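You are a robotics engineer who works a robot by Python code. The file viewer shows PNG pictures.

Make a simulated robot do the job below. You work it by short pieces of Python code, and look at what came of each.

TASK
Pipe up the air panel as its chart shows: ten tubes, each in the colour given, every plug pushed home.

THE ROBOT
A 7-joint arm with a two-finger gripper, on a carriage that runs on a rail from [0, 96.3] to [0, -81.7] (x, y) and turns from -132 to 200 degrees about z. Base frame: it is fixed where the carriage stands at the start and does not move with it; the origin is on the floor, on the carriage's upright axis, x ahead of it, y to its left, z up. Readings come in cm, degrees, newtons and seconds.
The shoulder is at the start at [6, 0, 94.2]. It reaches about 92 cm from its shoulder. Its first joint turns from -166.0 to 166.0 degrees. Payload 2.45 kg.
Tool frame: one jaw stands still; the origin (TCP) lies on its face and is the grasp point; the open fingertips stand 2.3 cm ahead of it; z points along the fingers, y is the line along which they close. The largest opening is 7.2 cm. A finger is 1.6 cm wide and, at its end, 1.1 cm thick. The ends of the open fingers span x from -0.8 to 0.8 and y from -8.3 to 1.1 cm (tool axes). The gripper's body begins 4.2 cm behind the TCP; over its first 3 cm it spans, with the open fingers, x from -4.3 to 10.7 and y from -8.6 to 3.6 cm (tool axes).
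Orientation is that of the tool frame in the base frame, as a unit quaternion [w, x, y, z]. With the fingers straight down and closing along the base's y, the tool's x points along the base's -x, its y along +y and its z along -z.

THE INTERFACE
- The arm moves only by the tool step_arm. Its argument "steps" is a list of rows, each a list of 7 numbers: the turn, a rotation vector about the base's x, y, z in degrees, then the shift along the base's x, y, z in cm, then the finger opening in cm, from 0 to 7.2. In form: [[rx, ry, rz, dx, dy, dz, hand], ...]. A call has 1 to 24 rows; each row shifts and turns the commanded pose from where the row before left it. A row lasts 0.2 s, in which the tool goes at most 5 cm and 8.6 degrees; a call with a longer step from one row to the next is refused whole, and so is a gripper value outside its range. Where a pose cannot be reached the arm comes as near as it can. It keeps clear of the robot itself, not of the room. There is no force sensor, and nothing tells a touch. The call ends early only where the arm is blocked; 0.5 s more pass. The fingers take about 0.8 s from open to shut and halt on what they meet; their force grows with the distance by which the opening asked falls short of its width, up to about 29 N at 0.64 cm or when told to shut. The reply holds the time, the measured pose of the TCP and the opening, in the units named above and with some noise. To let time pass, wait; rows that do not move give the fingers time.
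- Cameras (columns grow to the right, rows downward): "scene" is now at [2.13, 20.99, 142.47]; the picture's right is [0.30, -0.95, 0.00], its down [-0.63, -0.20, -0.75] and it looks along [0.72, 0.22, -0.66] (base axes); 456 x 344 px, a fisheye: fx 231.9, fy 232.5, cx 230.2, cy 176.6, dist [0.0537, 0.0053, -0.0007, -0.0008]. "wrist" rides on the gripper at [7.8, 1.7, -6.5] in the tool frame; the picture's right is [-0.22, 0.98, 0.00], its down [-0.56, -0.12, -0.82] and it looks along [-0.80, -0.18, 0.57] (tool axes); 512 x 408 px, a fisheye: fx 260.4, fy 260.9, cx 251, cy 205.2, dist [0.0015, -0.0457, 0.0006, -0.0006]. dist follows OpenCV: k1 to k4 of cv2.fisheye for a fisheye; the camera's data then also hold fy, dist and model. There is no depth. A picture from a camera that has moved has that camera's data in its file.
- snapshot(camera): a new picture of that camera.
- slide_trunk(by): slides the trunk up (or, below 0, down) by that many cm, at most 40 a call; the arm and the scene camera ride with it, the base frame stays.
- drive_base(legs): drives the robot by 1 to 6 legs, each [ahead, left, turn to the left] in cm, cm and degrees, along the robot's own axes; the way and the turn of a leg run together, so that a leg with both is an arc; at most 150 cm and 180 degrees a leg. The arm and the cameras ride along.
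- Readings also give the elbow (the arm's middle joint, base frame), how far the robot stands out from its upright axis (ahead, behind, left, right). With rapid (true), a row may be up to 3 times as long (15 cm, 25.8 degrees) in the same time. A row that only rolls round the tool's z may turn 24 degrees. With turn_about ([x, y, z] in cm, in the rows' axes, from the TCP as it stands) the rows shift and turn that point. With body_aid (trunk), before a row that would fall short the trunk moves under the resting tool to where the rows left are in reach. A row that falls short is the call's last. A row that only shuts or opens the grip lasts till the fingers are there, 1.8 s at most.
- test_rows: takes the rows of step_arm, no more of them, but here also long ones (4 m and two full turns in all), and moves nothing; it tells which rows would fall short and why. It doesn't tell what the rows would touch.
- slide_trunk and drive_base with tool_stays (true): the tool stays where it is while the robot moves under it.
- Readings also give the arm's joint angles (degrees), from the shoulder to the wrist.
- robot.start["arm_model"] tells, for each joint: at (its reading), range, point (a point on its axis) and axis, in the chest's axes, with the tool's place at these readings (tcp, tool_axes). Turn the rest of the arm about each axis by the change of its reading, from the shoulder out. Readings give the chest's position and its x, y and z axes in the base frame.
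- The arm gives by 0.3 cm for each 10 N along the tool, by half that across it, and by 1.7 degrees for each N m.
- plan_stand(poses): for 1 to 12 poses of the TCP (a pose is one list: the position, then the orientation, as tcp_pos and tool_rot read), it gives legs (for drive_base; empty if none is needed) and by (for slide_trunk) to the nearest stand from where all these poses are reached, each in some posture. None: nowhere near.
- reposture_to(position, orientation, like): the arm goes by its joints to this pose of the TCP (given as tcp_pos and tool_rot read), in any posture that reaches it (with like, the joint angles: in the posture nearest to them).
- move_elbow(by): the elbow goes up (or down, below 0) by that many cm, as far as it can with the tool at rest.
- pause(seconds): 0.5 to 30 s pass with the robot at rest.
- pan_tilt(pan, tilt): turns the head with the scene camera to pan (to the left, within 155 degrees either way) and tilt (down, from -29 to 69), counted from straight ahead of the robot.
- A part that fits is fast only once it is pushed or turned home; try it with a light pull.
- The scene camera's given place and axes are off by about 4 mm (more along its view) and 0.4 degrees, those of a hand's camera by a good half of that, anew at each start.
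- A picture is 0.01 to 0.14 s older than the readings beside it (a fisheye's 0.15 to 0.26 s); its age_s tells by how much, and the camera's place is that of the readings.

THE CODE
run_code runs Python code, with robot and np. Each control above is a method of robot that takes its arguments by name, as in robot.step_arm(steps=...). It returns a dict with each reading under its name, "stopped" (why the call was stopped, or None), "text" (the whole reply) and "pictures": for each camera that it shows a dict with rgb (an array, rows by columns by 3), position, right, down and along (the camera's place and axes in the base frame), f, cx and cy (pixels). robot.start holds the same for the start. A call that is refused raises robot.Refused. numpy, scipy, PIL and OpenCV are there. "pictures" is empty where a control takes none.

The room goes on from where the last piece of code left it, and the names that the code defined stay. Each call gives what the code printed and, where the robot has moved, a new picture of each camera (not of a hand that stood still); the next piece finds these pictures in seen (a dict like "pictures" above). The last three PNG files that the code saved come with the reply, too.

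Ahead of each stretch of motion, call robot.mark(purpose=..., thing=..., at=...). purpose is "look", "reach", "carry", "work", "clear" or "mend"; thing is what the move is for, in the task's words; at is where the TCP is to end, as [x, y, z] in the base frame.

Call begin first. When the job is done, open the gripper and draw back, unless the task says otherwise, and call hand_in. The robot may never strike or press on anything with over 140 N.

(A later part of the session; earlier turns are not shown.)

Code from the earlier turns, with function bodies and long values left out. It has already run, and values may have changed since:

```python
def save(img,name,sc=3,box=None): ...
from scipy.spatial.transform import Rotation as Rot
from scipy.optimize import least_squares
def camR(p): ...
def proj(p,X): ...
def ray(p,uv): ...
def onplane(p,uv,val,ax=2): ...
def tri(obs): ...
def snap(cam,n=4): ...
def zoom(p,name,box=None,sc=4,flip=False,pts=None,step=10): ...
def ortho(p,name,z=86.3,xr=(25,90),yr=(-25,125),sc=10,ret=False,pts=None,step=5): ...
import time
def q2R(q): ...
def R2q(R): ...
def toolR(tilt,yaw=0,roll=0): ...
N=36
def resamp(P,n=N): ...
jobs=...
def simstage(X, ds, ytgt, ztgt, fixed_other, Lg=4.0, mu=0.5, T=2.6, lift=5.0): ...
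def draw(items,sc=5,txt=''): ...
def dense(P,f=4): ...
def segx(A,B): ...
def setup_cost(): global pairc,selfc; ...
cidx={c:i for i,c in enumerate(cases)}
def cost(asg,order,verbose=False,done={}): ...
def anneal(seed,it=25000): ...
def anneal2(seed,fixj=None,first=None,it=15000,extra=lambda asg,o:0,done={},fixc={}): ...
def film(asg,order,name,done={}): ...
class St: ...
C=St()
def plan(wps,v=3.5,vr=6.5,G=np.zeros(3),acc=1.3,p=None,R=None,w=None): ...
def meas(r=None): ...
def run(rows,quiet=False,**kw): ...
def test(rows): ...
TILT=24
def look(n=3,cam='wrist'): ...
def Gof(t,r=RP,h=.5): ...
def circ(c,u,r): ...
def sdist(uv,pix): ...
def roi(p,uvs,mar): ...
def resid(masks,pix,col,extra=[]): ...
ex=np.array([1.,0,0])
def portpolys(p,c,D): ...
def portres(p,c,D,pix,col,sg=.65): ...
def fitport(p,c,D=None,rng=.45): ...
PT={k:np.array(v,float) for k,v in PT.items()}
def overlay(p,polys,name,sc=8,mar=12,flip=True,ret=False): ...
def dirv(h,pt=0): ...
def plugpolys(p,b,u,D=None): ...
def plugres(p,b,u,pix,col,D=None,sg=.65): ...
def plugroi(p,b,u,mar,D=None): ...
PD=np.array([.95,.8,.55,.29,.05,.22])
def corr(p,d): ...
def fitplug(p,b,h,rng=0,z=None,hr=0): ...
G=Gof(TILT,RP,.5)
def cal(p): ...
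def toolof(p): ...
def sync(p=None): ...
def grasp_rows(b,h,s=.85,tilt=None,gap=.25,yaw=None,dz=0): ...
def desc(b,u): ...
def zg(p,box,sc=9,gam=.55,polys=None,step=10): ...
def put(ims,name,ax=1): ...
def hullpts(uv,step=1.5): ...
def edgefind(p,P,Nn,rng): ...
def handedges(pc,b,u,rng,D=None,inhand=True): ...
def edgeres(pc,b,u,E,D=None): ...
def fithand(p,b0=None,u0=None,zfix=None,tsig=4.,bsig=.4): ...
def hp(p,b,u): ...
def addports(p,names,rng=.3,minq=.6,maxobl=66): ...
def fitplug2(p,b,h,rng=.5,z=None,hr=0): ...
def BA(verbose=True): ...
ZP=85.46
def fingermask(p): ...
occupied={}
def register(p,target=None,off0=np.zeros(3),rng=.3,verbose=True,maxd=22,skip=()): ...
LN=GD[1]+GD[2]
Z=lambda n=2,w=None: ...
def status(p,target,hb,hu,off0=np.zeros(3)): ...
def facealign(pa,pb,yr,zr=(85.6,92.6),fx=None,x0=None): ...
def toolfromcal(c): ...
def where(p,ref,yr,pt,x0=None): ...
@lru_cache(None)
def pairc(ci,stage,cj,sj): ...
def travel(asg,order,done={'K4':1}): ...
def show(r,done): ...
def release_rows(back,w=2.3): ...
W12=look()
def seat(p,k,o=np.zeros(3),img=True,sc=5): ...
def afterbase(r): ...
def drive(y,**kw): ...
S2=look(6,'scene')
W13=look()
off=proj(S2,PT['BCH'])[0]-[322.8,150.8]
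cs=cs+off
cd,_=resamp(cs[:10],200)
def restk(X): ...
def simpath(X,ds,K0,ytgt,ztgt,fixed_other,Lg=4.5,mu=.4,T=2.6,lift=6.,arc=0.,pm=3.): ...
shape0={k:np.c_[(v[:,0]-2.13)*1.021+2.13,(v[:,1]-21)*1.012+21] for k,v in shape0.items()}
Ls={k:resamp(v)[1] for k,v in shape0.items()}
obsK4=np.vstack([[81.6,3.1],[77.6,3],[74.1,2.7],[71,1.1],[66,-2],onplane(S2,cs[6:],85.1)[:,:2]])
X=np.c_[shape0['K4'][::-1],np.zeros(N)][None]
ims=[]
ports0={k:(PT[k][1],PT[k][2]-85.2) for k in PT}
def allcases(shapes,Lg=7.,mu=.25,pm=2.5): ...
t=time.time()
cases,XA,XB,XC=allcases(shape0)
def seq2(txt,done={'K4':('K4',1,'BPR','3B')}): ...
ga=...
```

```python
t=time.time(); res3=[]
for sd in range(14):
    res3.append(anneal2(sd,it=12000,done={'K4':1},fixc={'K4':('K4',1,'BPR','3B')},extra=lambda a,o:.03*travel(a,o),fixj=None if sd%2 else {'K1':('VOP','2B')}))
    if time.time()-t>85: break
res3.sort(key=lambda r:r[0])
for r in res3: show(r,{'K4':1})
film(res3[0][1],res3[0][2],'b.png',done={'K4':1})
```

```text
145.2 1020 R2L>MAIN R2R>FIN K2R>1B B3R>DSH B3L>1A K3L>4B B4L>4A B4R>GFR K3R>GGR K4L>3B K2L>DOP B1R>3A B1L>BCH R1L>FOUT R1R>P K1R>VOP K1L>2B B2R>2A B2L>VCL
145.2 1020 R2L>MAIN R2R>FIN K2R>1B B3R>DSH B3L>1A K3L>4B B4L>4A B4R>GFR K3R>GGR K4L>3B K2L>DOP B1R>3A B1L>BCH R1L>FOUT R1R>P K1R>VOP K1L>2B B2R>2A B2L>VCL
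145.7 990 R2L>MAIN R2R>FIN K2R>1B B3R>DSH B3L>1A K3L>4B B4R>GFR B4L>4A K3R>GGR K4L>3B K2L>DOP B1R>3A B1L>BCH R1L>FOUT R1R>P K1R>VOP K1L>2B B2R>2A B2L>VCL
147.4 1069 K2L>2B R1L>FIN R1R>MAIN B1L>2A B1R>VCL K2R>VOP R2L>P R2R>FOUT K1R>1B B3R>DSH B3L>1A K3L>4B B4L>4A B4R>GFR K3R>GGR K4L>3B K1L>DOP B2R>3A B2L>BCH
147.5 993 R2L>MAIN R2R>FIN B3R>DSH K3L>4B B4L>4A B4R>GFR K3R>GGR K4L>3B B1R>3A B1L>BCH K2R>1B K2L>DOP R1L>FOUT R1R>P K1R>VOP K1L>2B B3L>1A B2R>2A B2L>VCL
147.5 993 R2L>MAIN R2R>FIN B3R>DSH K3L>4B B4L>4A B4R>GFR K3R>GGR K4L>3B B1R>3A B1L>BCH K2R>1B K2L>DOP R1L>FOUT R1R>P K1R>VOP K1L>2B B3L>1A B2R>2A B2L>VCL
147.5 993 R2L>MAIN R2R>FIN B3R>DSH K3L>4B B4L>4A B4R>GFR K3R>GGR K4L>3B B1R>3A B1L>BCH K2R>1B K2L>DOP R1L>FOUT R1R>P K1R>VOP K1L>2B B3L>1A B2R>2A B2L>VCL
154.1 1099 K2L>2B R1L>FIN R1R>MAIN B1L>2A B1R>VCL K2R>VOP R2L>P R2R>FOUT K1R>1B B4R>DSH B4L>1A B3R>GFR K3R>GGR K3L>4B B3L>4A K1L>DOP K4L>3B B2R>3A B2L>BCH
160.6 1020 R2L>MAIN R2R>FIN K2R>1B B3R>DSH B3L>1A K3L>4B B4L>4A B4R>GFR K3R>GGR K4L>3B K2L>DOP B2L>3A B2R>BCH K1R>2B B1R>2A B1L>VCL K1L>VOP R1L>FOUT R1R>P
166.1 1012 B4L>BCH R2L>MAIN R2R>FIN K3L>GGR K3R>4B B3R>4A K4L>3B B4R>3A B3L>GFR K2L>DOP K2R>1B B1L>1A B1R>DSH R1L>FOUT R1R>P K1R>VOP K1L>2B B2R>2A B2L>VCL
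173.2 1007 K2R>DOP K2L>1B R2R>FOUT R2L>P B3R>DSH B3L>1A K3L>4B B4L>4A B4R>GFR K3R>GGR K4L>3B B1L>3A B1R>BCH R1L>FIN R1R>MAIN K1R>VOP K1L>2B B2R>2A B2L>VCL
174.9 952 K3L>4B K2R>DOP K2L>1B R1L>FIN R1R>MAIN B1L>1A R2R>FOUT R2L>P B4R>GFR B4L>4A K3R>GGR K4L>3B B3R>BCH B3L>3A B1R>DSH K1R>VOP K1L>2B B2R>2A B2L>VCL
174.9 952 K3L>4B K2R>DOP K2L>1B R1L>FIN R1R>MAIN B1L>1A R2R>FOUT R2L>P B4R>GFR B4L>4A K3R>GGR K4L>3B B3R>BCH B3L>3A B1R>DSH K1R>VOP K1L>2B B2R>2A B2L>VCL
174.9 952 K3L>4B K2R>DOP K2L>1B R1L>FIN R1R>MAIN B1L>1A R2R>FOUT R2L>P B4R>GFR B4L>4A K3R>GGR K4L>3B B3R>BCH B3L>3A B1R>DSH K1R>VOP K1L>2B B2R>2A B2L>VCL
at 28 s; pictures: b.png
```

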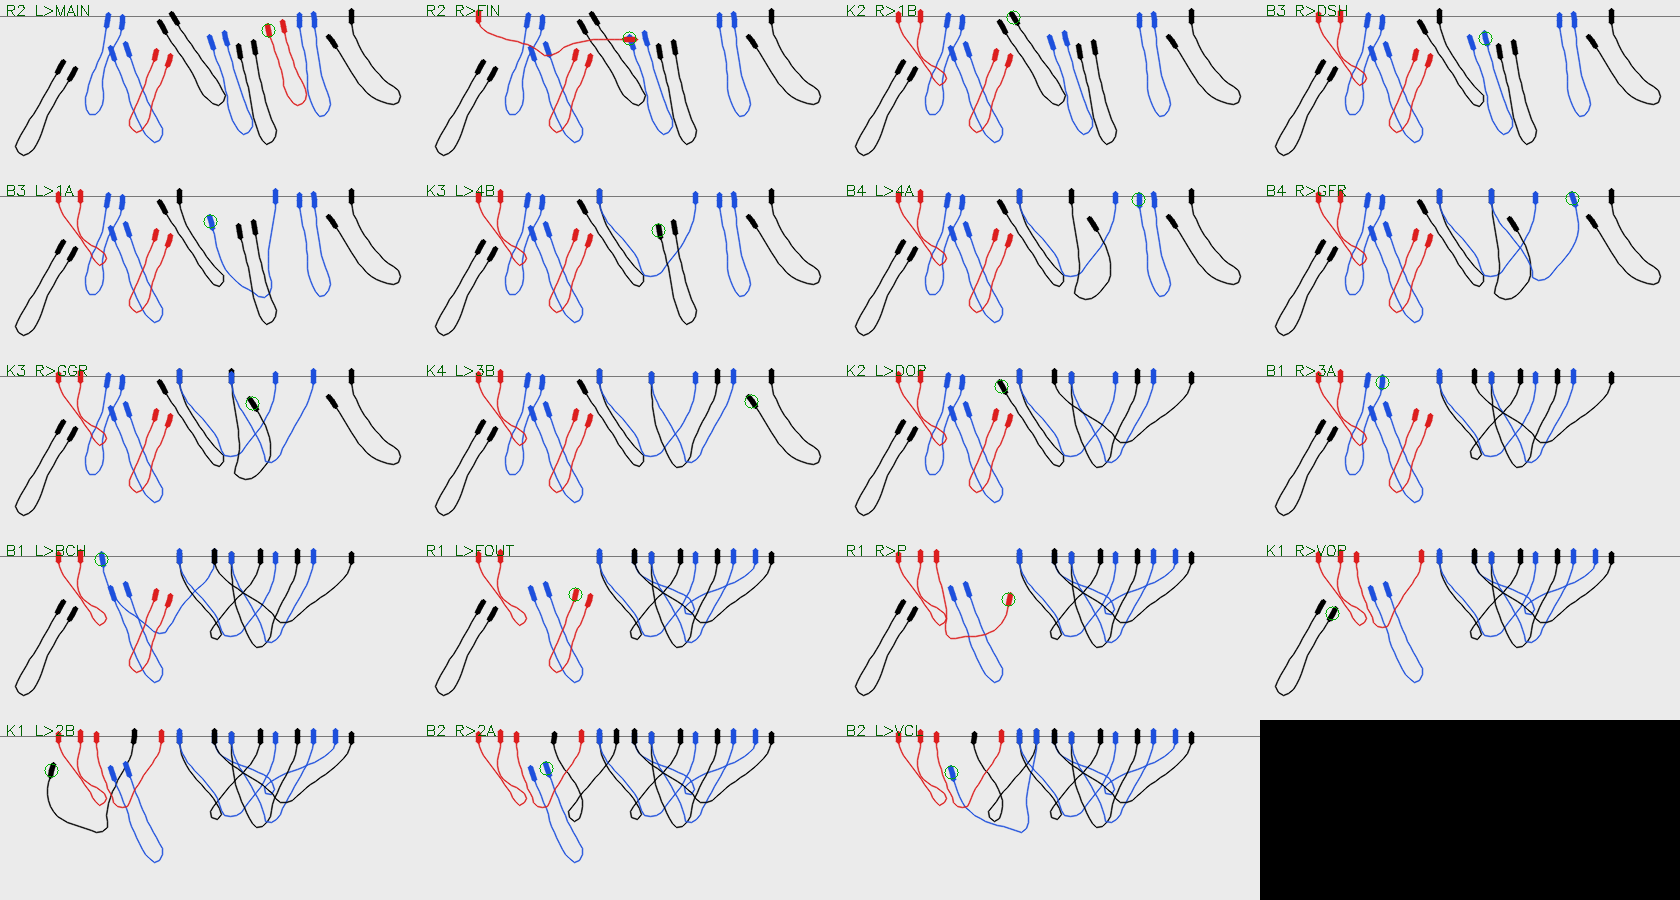

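```python
PANO=np.zeros(3)
def pre_wp(b,h,tilt=None,up=3.2,back=1.0,w=2.4,s=.75):
    tilt=tilt or TILT
    return (np.array(b,float)+(s-back)*dirv(h)+[0,0,up]+.3*dirv(h+90),toolR(tilt,h),w)
def seeplug(b,h,rng=.75,hr=0,name='a.png',z=None,reg=True):
    p=look(); o=register(p,None,PANO,rng=.45,maxd=24) if reg else PANO.copy(); pc=cal(p); pc['fm']=fingermask(p)
    b,h,q=fitplug2(pc,np.array([b[0],b[1],(z or ZP)+o[2]]),h,rng=rng,hr=hr); tp,tR=toolof(p)
    print('plug',b-o,'heading %.1f q %.2f'%(h,q),'tool-cmd',tp-o-C.p)
    uv=np.clip(proj(pc,b)[0].astype(int),60,[450,350]); put([zg(p,(uv[0]-70,uv[1]-60,uv[0]+70,uv[1]+65),5,.8,polys=plugpolys(pc,b,dirv(h))[:3],step=20)],name)
    return p,o,b-o,h
def resync(p,o):
    tp,tR=toolof(p); C.p=tp-o; C.R=(Rot.from_rotvec(.5*Rot.from_matrix(tR@C.R.T).as_rotvec())).as_matrix()@C.R
resync(W13,np.array([.14,-.15,.02]))
b=np.array([72.2,29.75,ZP]);h=19
wp=pre_wp(b,h)
rows=plan([([71,38,96],toolR(TILT,12),2.4),wp],G=G,v=4); print(test(rows))
robot.mark(purpose='reach',thing='red tube on the right, left plug',at=(b+.75*dirv(h)-toolR(TILT,h)@G).tolist())
run(rows+Z(2,2.4)); Wp,o,b,h=seeplug(b,h)
```

```text
every row is in reach
t 30.8 rows 12 tcp [71.27 30.5  90.58] err [ 0.22  0.2  -0.01] [ 0.05  0.39 -0.15] w 2.35 stopped None
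reg [-0.08 -0.31  0.  ] [('BCH', [0.4, -0.6], 0.73), ('GFR', [0.3, -0.4], 0.78), ('GGR', [0.1, -0.4], 0.79), ('DSH', [-0.1, -0.0], 0.9), ('4B', [0.3, 0.3], 0.73), ('3B', [0.3, 0.3], 0.72), ('4A', [-0.1, 0.6], 0.8), ('3A', [-0.1, 0.7], 0.73)]
plug [72.13 29.64 85.46] heading 20.7 q 0.81 tool-cmd [ 0.21  0.11 -0.1 ]
at 31 s; pictures: scene, wrist, a.png
```

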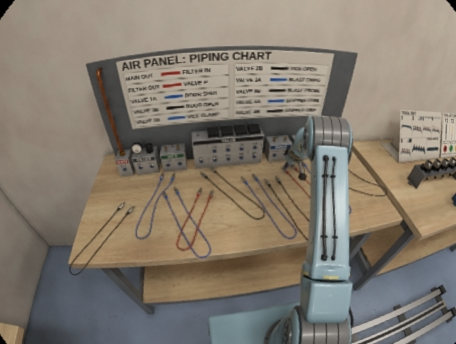

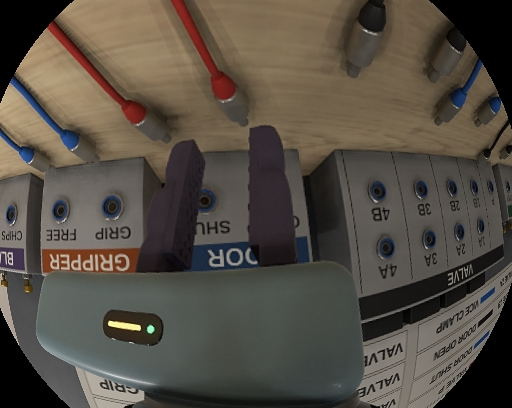

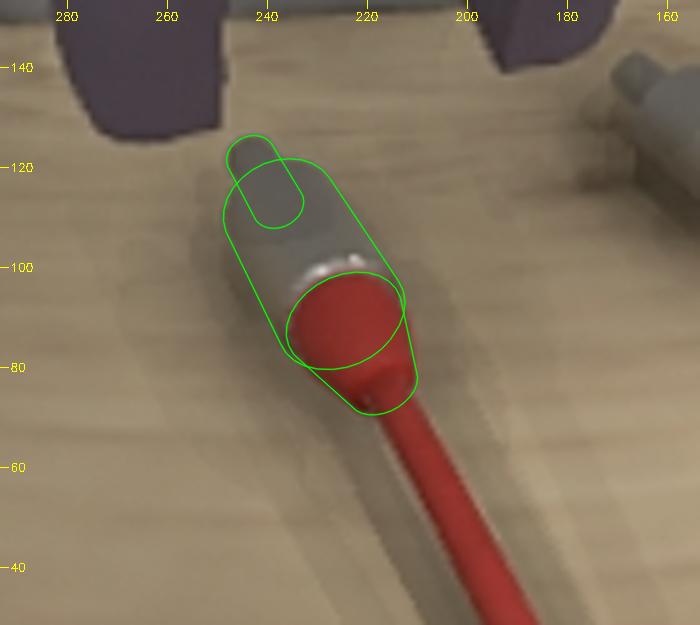

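```python
DREG=np.zeros(6)
def reg6(p,target=None,rng=.45,maxd=24,skip=(),verbose=True,obl=58):
    pc=cal(p); pc['position']=pc['position']-PANO; pc['fm']=fingermask(p); O=[]; ref=PT[target] if target else pc['position']+camR(pc)[2]*12
    for k in PT:
        c=PT[k]; d=c-pc['position']
        if k in occupied or k in skip or np.linalg.norm(c-ref)>maxd or np.degrees(np.arccos(d[0]/np.linalg.norm(d)))>obl: continue
        uv=proj(pc,circ(c,ex,.7))
        if uv.min()<5 or uv[:,0].max()>506 or uv[:,1].max()>402 or np.hypot(*(uv.mean(0)-[251,205]))>250: continue
        hid=pc['fm'][uv[:,1].astype(int),uv[:,0].astype(int)].mean()
        if hid>.7: continue
        r=fitport(pc,c,rng=rng)
        if r is None or r[1]<.6: continue
        O.append((k,proj(pc,r[0])[0],(1 if hid<.25 else .5)/(1+np.linalg.norm(c-ref)/20)))
    if O:
        f=lambda d:np.r_[((proj(corr(pc,d),[PT[k] for k,_,_ in O])-[uv for _,uv,_ in O])*np.array([w for _,_,w in O])[:,None]).ravel()/.25,d[:3]/.2,d[3:]/.15]
        r=least_squares(f,np.zeros(6),loss='soft_l1'); d=r.x; q=corr(pc,d)
        if verbose: print('reg',camR(pc).T@d[:3],d[3:],' '.join('%s:%.1f'%(k,np.linalg.norm(proj(q,PT[k])[0]-uv)) for k,uv,w in O))
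    else: q=pc; print('no ports')
    p['pc']=q; p['O']=O; return q
def resync(p,f=1.):
    tp,tR=toolfromcal(p['pc']); print('tool-cmd',tp-C.p,np.degrees(Rot.from_matrix(tR@C.R.T).as_rotvec())); C.p=C.p+f*(tp-C.p); C.R=(Rot.from_rotvec(.5*Rot.from_matrix(tR@C.R.T).as_rotvec())).as_matrix()@C.R
def seeplug(b,h,rng=.75,hr=0,name='a.png',z=None,p=None):
    p=p or look(); pc=reg6(p)
    b,h,q=fitplug2(pc,np.array([b[0],b[1],z or ZP]),h,rng=rng,hr=hr)
    print('plug',b,'heading %.1f q %.2f'%(h,q))
    uv=np.clip(proj(pc,b)[0].astype(int),[70,60],[440,340]); put([zg(p,(uv[0]-70,uv[1]-60,uv[0]+70,uv[1]+65),4,.8,polys=plugpolys(pc,b,dirv(h))[:3],step=20)],name)
    return p,b,h
def inhand(p,zfix=None,b0=None,u0=None,**kw):
    # the plug in the tool frame; the picture's own registration gives the height of the bench
    dz=0 if 'pc' not in p or zfix is None else toolof(p)[0][2]-toolfromcal(p['pc'])[0][2]
    b,u,q=fithand(p,b0,u0,None if zfix is None else zfix+dz,**kw); print(desc(b,u),'rms %.2f'%q); return b,u
def grip(b,h,**kw):
    run(grasp_rows(b,h,s=kw.pop('s',.78),**kw)); p=look(); reg6(p); tp,tR=toolfromcal(p['pc']); print('tool-cmd',tp-C.p,'tip over bench %.2f'%((tp+tR@[.8,0,2.3])[2]-(ZP-.65)))
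    hb,hu=inhand(p,b[2]); put([zg(p,(195,100,275,195),5,.6,polys=hp(p,hb,hu))],'b.png'); return p,hb,hu
Wp,b,h=seeplug(b,h,rng=.25,p=Wp); resync(Wp,np.array([.5,1,1]))
Wg,hb,hu=grip(b,h)
```

```text
reg [ 0.09  0.26 -0.  ] [0.   0.12 0.14] BCH:0.1 GFR:0.2 GGR:0.1 DSH:0.1 4B:0.2 3B:0.1 4A:0.1 3A:0.3
plug [72.14 29.63 85.46] heading 20.8 q 0.81
tool-cmd [ 0.22  0.08 -0.09] [ 0.05  0.26 -0.26]
t 33.3 rows 8 tcp [72.19 30.14 87.51] err [ 0.16 -0.14  0.12] [0.01 0.06 0.17] w 1.14 stopped None
reg [-0.1   0.18 -0.02] [ 0.02  0.02 -0.05] GFR:0.1 GGR:0.1 4B:0.1 3B:0.1 4A:0.1 3A:0.2
tool-cmd [ 0.09 -0.19  0.02] tip over bench 0.17
band [ 0.9  -0.63  1.72] grip at s=0.78, axis above G -0.01, tilt 23.9 yaw 0.4 rms 0.52
at 33 s; pictures: scene, wrist, a.png, b.png
```

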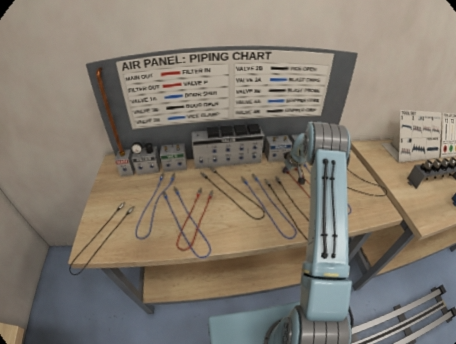

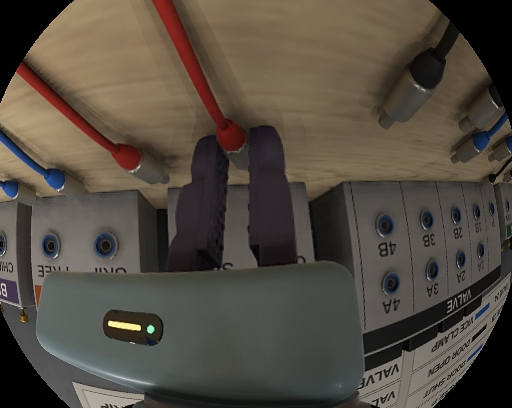

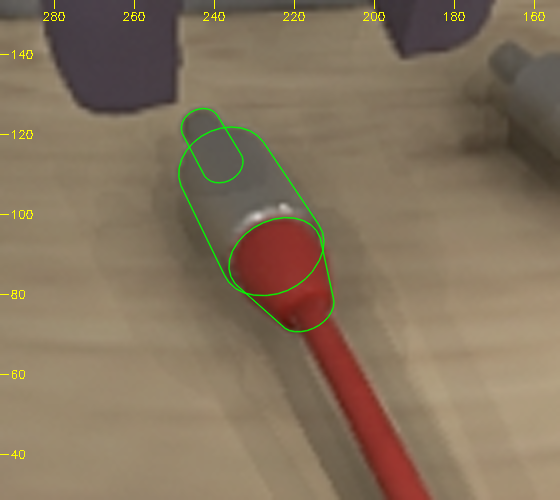

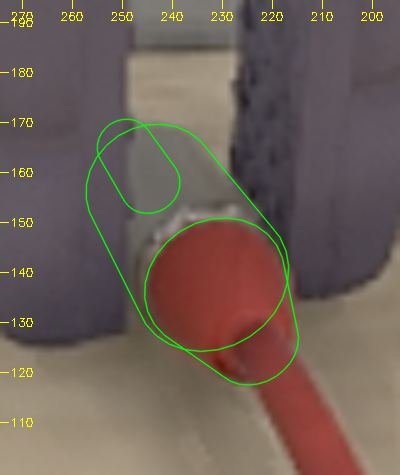

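```python
wps=[([72,29.2,91],toolR(TILT,18),0,2.5),([71,27.5,110],toolR(35,5),0),([68,27,130],toolR(52,-10),0),([64,29,145],toolR(62,-10),0,2.8)]
rows=plan(wps,G=G,v=4,acc=.9); print(len(rows),test(rows))
robot.mark(purpose='carry',thing='red tube to MAIN OUT',at=[76,101.6,90.8])
run(rows+Z(1)); S=look(3,'scene'); zoom(S,'a.png',(200,30,420,260),4,step=20)
```

```text
22 every row is in reach
t 38.3 rows 23 tcp [ 62.6   29.8  146.37] err [ 0.17 -0.08  0.25] [ 0.01  0.01 -0.03] w 1.13 stopped None
at 39 s; pictures: scene, wrist, a.png
```

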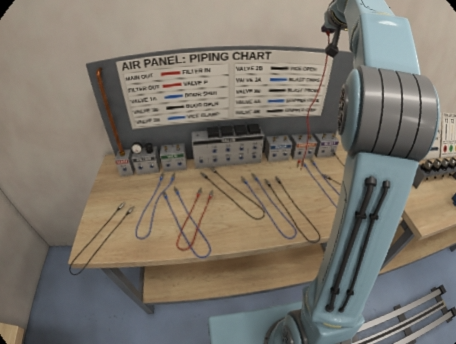

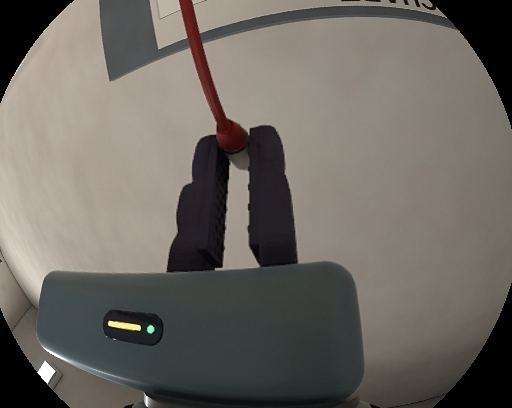

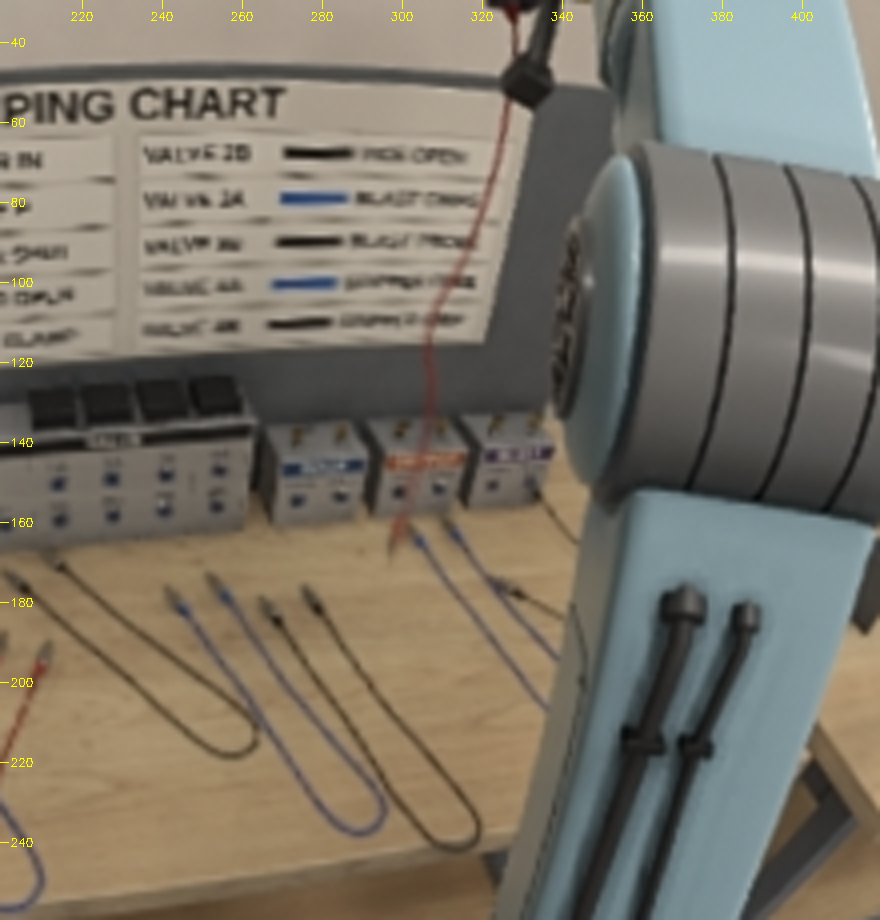

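```python
def hang(S,uv,L=56.5):
    top=C.p+C.R@G-4*(C.R@hu); d=ray(S,uv)[0]; o=S['position']-top; bq=o@d; disc=bq*bq-o@o+L*L
    return top,[S['position']+d*(-bq+s*np.sqrt(max(disc,0))) for s in(1,-1)]
print(hang(S,(298.5,169),53))
drive(86)
S=look(1,'scene'); zoom(S,'a.png',(180,30,420,260),4,step=20)
```

```text
(array([ 60.89,  29.52, 142.53]), [array([68.86, 26.88, 90.2 ]), array([ 15.79,  57.2 , 139.63])])
t 43.5 base [0.12, 85.93, -0.3] tcp [ 62.56  67.82 146.43] stopped None trunk [-52.5, 6.5]
tcp-cmd [ 0.37 -0.22  0.31]
at 44 s; pictures: scene, wrist, a.png
```

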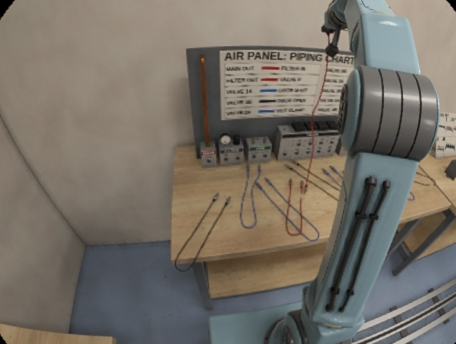

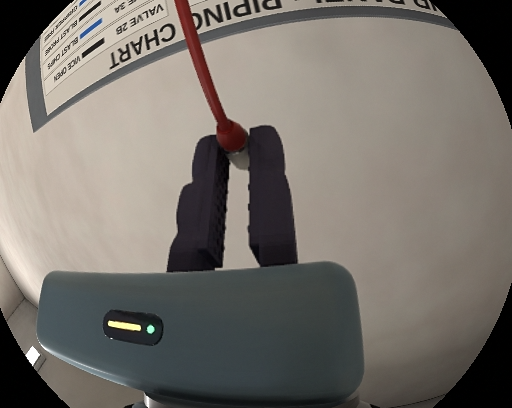

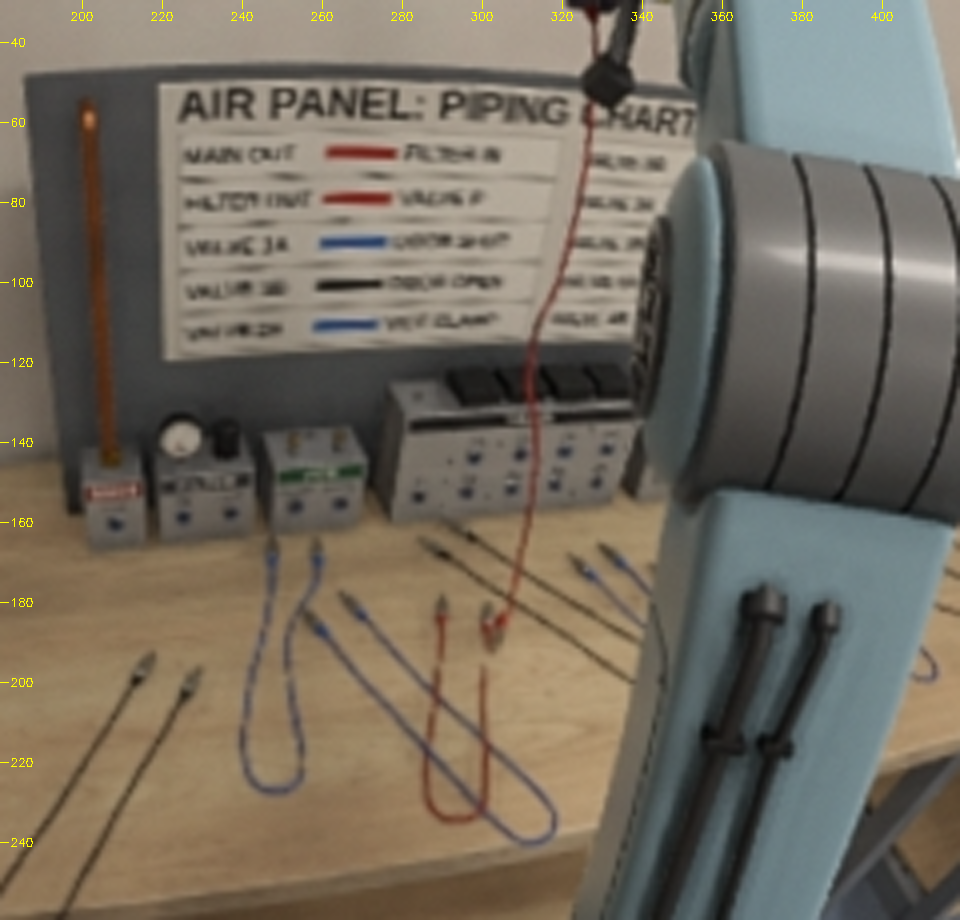

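```python
print(hang(S,(302.5,192),54))
for k,uv in {'MAIN':(208.3,160.5),'FIN':(225.3,158.7),'FOUT':(237.5,157.8),'VCL':(253.3,156.2),'VOP':(264.6,155.3),'P':(284.3,153.5),'1B':(296,152.4),'2B':(307.5,151.5)}.items(): print(k,onplane(S,uv,80.4,0)[0],PT[k])
wps=[([72,88,144.5],toolR(62,-5),0,3.),([75.5,94,140],toolR(62,-8),0,2.),([73,102,130],toolR(52,-25),0,2.6),([69,109,118],toolR(38,-35),0,2.8),([70.5,106,104],toolR(TILT+3,-20),0,2.8),([73,101.5,94.5],toolR(TILT,0),0,2.5)]
rows=plan(wps,G=G,v=3,acc=.6); print(len(rows))
print(robot.test_rows(steps=[np.r_[np.degrees((Rot.from_rotvec(np.radians(rows[i+1][:3]))*Rot.from_rotvec(np.radians(rows[i][:3]))).as_rotvec()),np.add(rows[i][3:6],rows[i+1][3:6]),0].tolist() for i in range(0,len(rows)-1,2)])['text'])
```

```text
(array([ 60.65,  67.68, 142.53]), [array([57.4 , 67.05, 88.63]), array([ 14.38,  95.2 , 138.35])])
MAIN [ 80.4  101.46  89.48] [ 80.3  100.7   88.85]
FIN [80.4  94.08 89.62] [80.3  93.2  88.85]
FOUT [80.4  88.73 89.52] [80.3  88.   88.85]
VCL [80.4  81.69 89.65] [80.3  80.7  88.85]
VOP [80.4  76.54 89.63] [80.3  75.5  88.85]
P [80.4  67.28 89.75] [80.27 66.29 88.85]
1B [80.4  61.57 89.87] [80.3  60.31 88.85]
2B [80.4  55.73 89.9 ] [80.33 54.52 88.85]
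37
every row is in reach
at 46 s; pictures: scene, wrist
```

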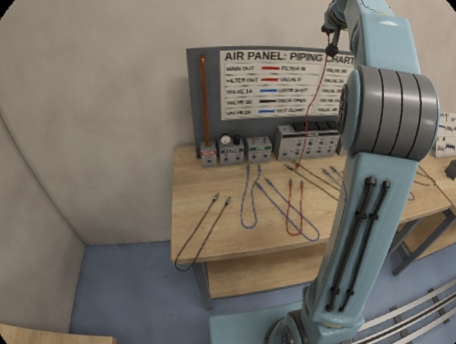

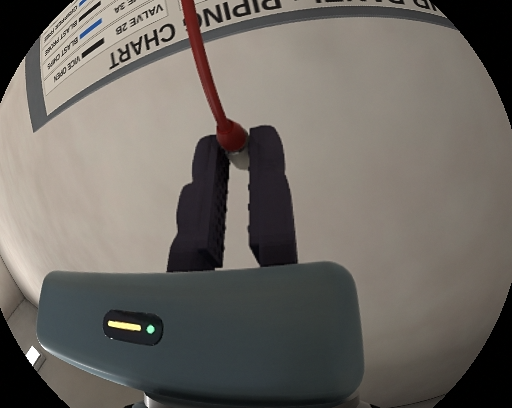

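```python
for k,y in {'MAIN':100.9,'FIN':93.45,'FOUT':88.1,'VCL':80.85,'VOP':75.6}.items(): PT[k][1]=y; PT[k][0]=80.35-.0054*(y-50)*.5
run(plan([([70,83,145],toolR(62,-7),0),([75,94,144],toolR(62,-8),0)],G=G,v=2.8,acc=.45))
S=look(1,'scene'); zoom(S,'a.png',(160,100,300,220),4,step=20)
wps=[([75,95,140],toolR(61,-10),0,1.8),([73,102,130],toolR(52,-25),0,2.8),([69.5,109,118],toolR(38,-32),0,3.2),([70.5,106,104],toolR(TILT+3,-18),0,3.2),([73,101.2,94.5],toolR(TILT,0),0,2.8)]
rows=plan(wps,G=G,v=3,acc=.8); print(len(rows))
run(rows+Z(2)); Wq=look(); S=look(2,'scene'); zoom(S,'b.png',(140,100,300,280),4,step=20)
```

```text
t 51.9 rows 17 tcp [ 73.86  94.64 145.37] err [ 0.46 -0.18  0.25] [-0.17  0.08 -0.4 ] w 1.13 stopped None
23
t 57.1 rows 24 tcp [ 72.62 101.46  96.72] err [ 0.27 -0.33  0.29] [-0.09  0.1  -0.14] w 1.13 stopped None
t 57.4 rows 1 tcp [ 72.6  101.46  96.76] err [ 0.25 -0.33  0.33] [-0.06  0.1  -0.25] w 1.13 stopped None
at 58 s; pictures: scene, wrist, a.png, b.png
```

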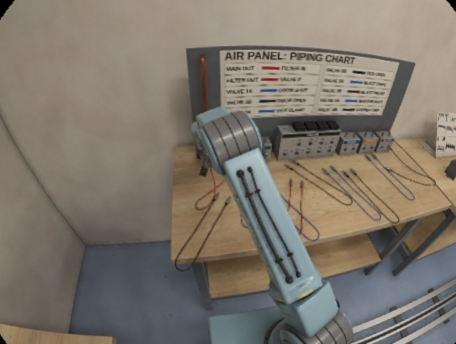

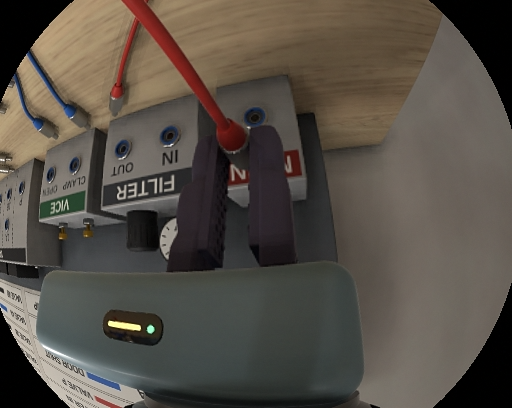

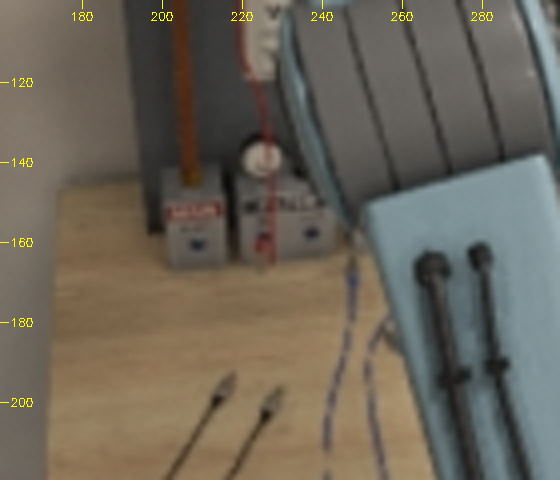

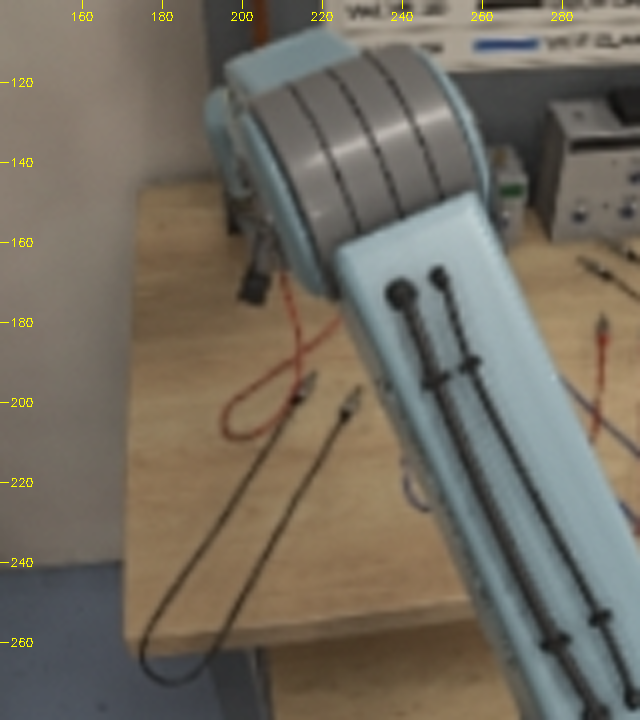

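```python
pc=cal(Wq); pc['fm']=fingermask(Wq); L=['MAIN','FIN','FOUT','VCL','VOP']; uvL={}
for k in L:
    r=fitport(pc,PT[k],rng=.75); print(k,r[0],r[0]-PT[k],round(r[1],2),r[2]); uvL[k]=proj(pc,r[0])[0]
def f(x):
    c=corr(pc,x[:6]); ys=[x[6],x[7],x[7]-5.22,x[8],x[8]-5.22]
    return np.r_[((proj(c,[[PT[k][0],y,88.85] for k,y in zip(L,ys)])-[uvL[k] for k in L])/.2).ravel(),x[:3]/.2,x[3:6]/.15]
r=least_squares(f,np.r_[np.zeros(6),100.9,93.4,80.8]); print(r.x,r.fun[:10]*.2)
x=r.x
for k,y in zip(L,[x[6],x[7],x[7]-5.22,x[8],x[8]-5.22]): PT[k][1]=y
reg6(Wq,'MAIN'); resync(Wq); hb,hu=inhand(Wq,None,hb,hu,tsig=2,bsig=.1)
put([zg(Wq,(90,70,290,200),6,.7,polys=hp(Wq,hb,hu)+sum([portpolys(Wq['pc'],PT[k],PD)[1:2] for k in L[:3]],[]))],'a.png')
```

```text
MAIN [ 80.21 100.82  89.03] [ 0.   -0.08  0.18] 0.92 517
FIN [80.23 93.56 89.04] [0.   0.11 0.19] 0.74 517
FOUT [80.25 88.46 89.06] [0.   0.36 0.21] 0.74 406
VCL [80.27 81.29 89.07] [0.   0.44 0.22] 0.79 282
VOP [80.28 76.23 89.1 ] [0.   0.63 0.25] 0.8 223
[ -0.06  -0.04  -0.27   0.03  -0.12   0.08 100.75  93.36  80.85] [-0.   -0.01  0.07  0.04 -0.08 -0.    0.07  0.01 -0.11 -0.07]
reg [-0.28 -0.02  0.  ] [ 0.02 -0.06  0.04] VCL:0.1 FOUT:0.2 FIN:0.0 MAIN:0.0
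tool-cmd [-0.2  -0.23  0.15] [-0.13  0.18 -0.37]
band [ 0.95 -0.62  1.68] grip at s=0.84, axis above G 0.00, tilt 24.3 yaw 0.1 rms 0.48
at 58 s; pictures: a.png
```

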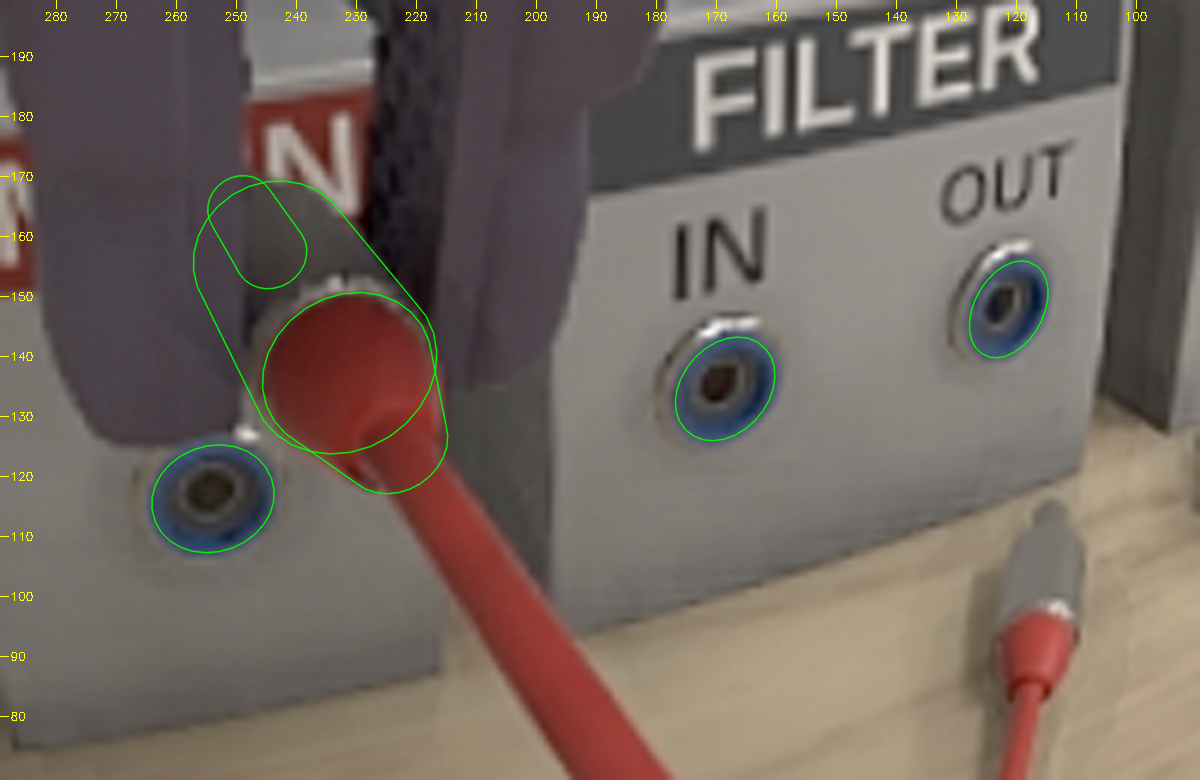

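```python
HOME=2.07   # band to collar when home
def alignR(hu):
    # tool orientation that puts the plug's axis along +x
    t=np.degrees(np.arctan2(hu[2],-hu[0])); return toolR(.5*(t+TILT),0)
def preins_wp(k,hb,hu,gap=.7):
    return (PT[k]-[gap,0,0],alignR(hu),0,1.)
def checkpre(k,hb,hu,name='a.png',**kw):
    p=look(); reg6(p,k,**kw); resync(p); b,u=inhand(p,None,hb,hu,tsig=1.5,bsig=.08)
    u=u+hu; u/=np.linalg.norm(u); b=(b+hb)/2 if np.linalg.norm(b-hb)<.2 else b
    tp,tR=toolfromcal(p['pc']); print('tip-port',tp+tR@(b+LN*u)-PT[k],'axis',tR@u)
    put([zg(p,(195,105,280,200),5,.6,polys=hp(p,b,u)+portpolys(p['pc'],PT[k],PD)[1:3])],name); return p,b,u
tip=hb+LN*hu
run(plan([(PT['MAIN']+[-2.2,0,1.2],alignR(hu),0,2.),preins_wp('MAIN',hb,hu)],G=tip,acc=.7)+Z(2))
Wi,hb,hu=checkpre('MAIN',hb,hu)
```

```text
t 59.5 rows 9 tcp [ 76.49 101.38  90.9 ] err [0.41 0.02 0.12] [-0.18 -0.07 -0.27] w 1.13 stopped None
reg [-0.21 -0.03 -0.02] [ 0.01 -0.04  0.02] FOUT:0.2 FIN:0.1
tool-cmd [ 0.14 -0.08 -0.09] [-0.24  0.01 -0.34]
band [ 0.93 -0.62  1.69] grip at s=0.82, axis above G 0.01, tilt 23.7 yaw 0.3 rms 0.47
tip-port [-0.56 -0.11 -0.07] axis [ 1. -0.  0.]
at 60 s; pictures: scene, wrist, a.png
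```

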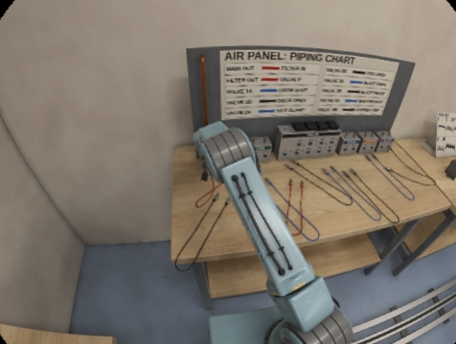

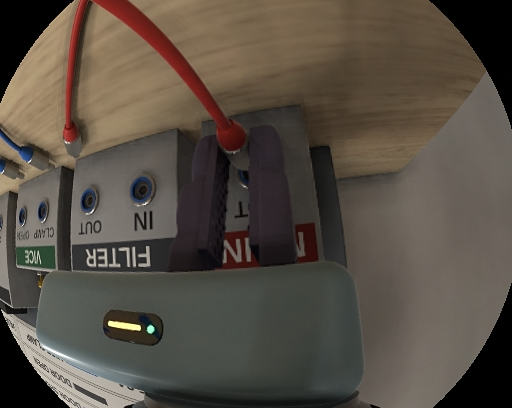

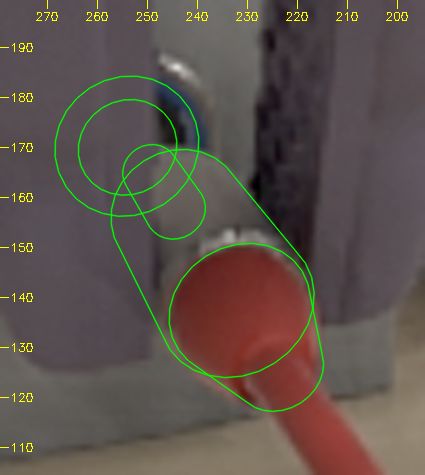

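```python
def depth(p,k,hb,hu,**kw):
    reg6(p,k,**kw); b,u,q=fithand(p,hb,hu,tsig=1.5,bsig=.2); tp,tR=toolfromcal(p['pc'])
    d=PT[k]-(tp+tR@hb); print('band(no slip) %.2f, slip %.2f, lateral'%(d[0],(hb-b)@hu),d[1:],'give',(tp+tR@hb)-(C.p+C.R@hb),'pitch %.2f'%np.degrees(Rot.from_matrix(tR@C.R.T).as_rotvec())[1]); return d[0]
def push_rows(k,hb,hu,over=.55):
    tip=hb+LN*hu; R=alignR(hu); cur=C.p+C.R@tip
    mid=PT[k]-[max(.15,(PT[k][0]-cur[0])*.3),0,0]
    return plan([(mid,R,0,.45),(PT[k]+[LN-HOME+over,0,0],R,0,.5)],G=tip,acc=.45)
def push(k,hb,hu,over=.55,thing='',**kw):
    robot.mark(purpose='work',thing='push plug home in '+NAME[k],at=(PT[k]-[HOME,0,0]-alignR(hu)@hb).tolist())
    run(push_rows(k,hb,hu,over)+Z(2)); p=look(); occupied[k]=thing; d=depth(p,k,hb,hu,**kw); return p,d
NAME={'MAIN':'MAIN OUT','FIN':'FILTER IN','FOUT':'FILTER OUT','VCL':'VICE CLAMP','VOP':'VICE OPEN','P':'VALVE P','DOP':'DOOR OPEN','DSH':'DOOR SHUT','GGR':'GRIPPER GRIP','GFR':'GRIPPER FREE','BCH':'BLAST CHIPS','BPR':'BLAST PROBE'}
for k in PT: NAME.setdefault(k,'VALVE '+k)
Wh,d=push('MAIN',hb,hu,thing='R2')
put([zg(Wh,(205,110,260,190),7)],'a.png')
```

```text
t 61.4 rows 9 tcp [ 78.71 101.45  90.9 ] err [-0.16  0.09  0.13] [-0.25  0.59  0.06] w 1.13 stopped None
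reg [-0.28  0.08 -0.03] [ 0.01 -0.03 -0.01] FOUT:0.2 FIN:0.1
band(no slip) 2.01, slip -0.01, lateral [ 0.04 -0.01] give [-0.49 -0.03  0.01] pitch 0.63
at 62 s; pictures: scene, wrist, a.png
```

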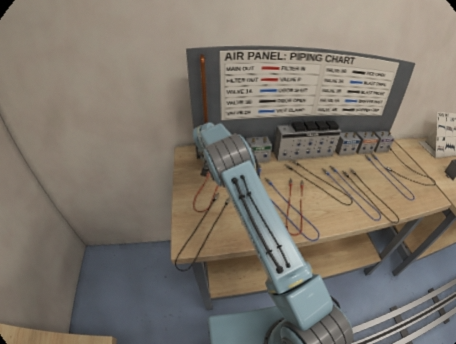

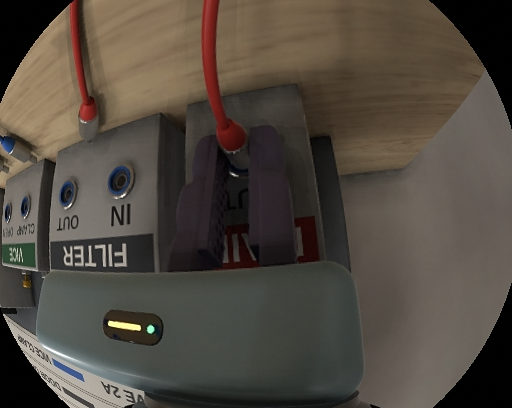

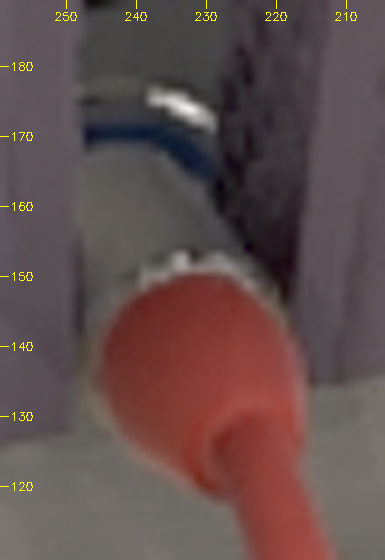

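```python
run([[0,0,0,-.35,0,0,0]]*3+[[0,0,0,-.15,0,0,0]]*2+Z(2)); Wt=look(); depth(Wt,'MAIN',hb,hu)
put([zg(p,(205,110,260,190),7) for p in(Wh,Wt)],'a.png')
```

```text
t 63.4 rows 7 tcp [ 78.15 101.38  90.83] err [0.63 0.02 0.06] [-0.27 -0.11  0.18] w 1.13 stopped None
reg [-0.07  0.02  0.06] [-0.01 -0.02  0.01] FOUT:0.1 FIN:0.1
band(no slip) 2.51, slip -0.05, lateral [0.07 0.04] give [ 0.36 -0.05 -0.04] pitch -0.03
at 63 s; pictures: scene, wrist, a.png
```

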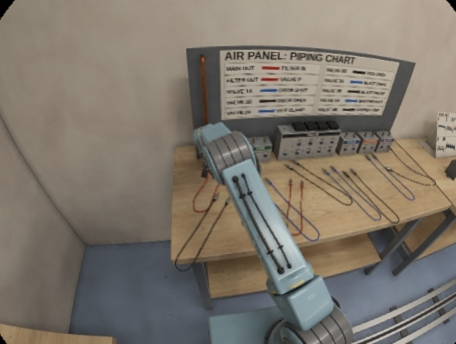

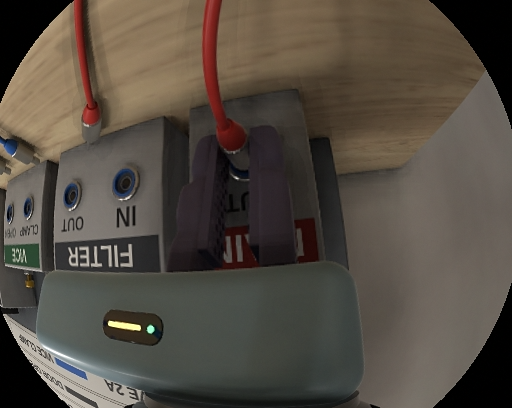

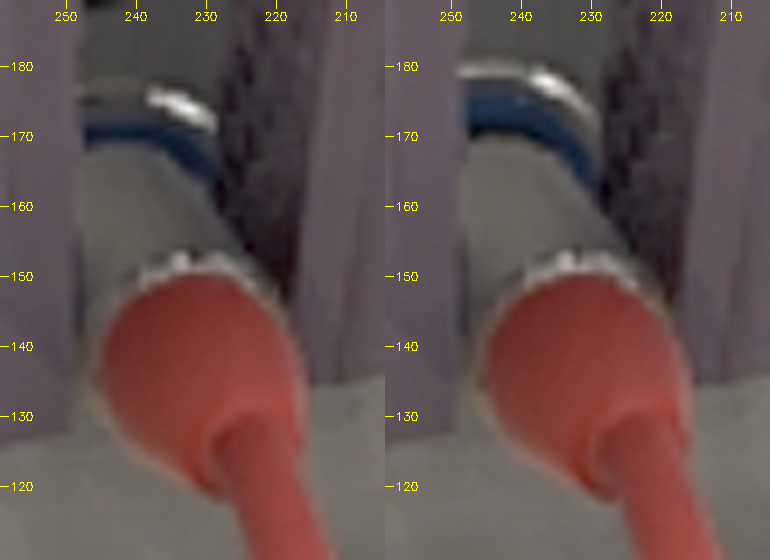

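```python
robot.mark(purpose='work',thing='push plug home in MAIN OUT',at=(PT['MAIN']-[HOME,0,0]-alignR(hu)@hb).tolist())
run([[0,0,0,.35,0,0,0]]*3+[[0,0,0,.2,0,0,0]]*2+Z(2)); Wh=look(); depth(Wh,'MAIN',hb,hu)
pc=Wh['pc']; print(onplane(pc,[(89,110),(91,138)],ZP))
b2,h2,q=fitplug2(pc,onplane(pc,(88.5,117),ZP)[0],-35,rng=.5,hr=10); print(b2,h2,q)
put([zg(Wh,(205,110,260,190),7),zg(Wh,(60,80,130,160),7,.8,polys=plugpolys(pc,b2,dirv(h2))[:3])],'a.png')
```

```text
t 64.9 rows 7 tcp [ 78.9  101.43  90.83] err [-0.07  0.07  0.06] [-0.29  0.95 -0.3 ] w 1.15 stopped None
reg [-0.33  0.04 -0.12] [ 0.02 -0.04  0.02] FOUT:0.2 FIN:0.1
band(no slip) 1.94, slip 0.07, lateral [-0.01 -0.03] give [-0.52  0.02  0.03] pitch 0.82
[[77.5  92.83 85.46]
 [80.14 90.52 85.46]]
[77.42 92.61 85.46] -42.99442176178623 0.7050911630334946
at 65 s; pictures: scene, wrist, a.png
```

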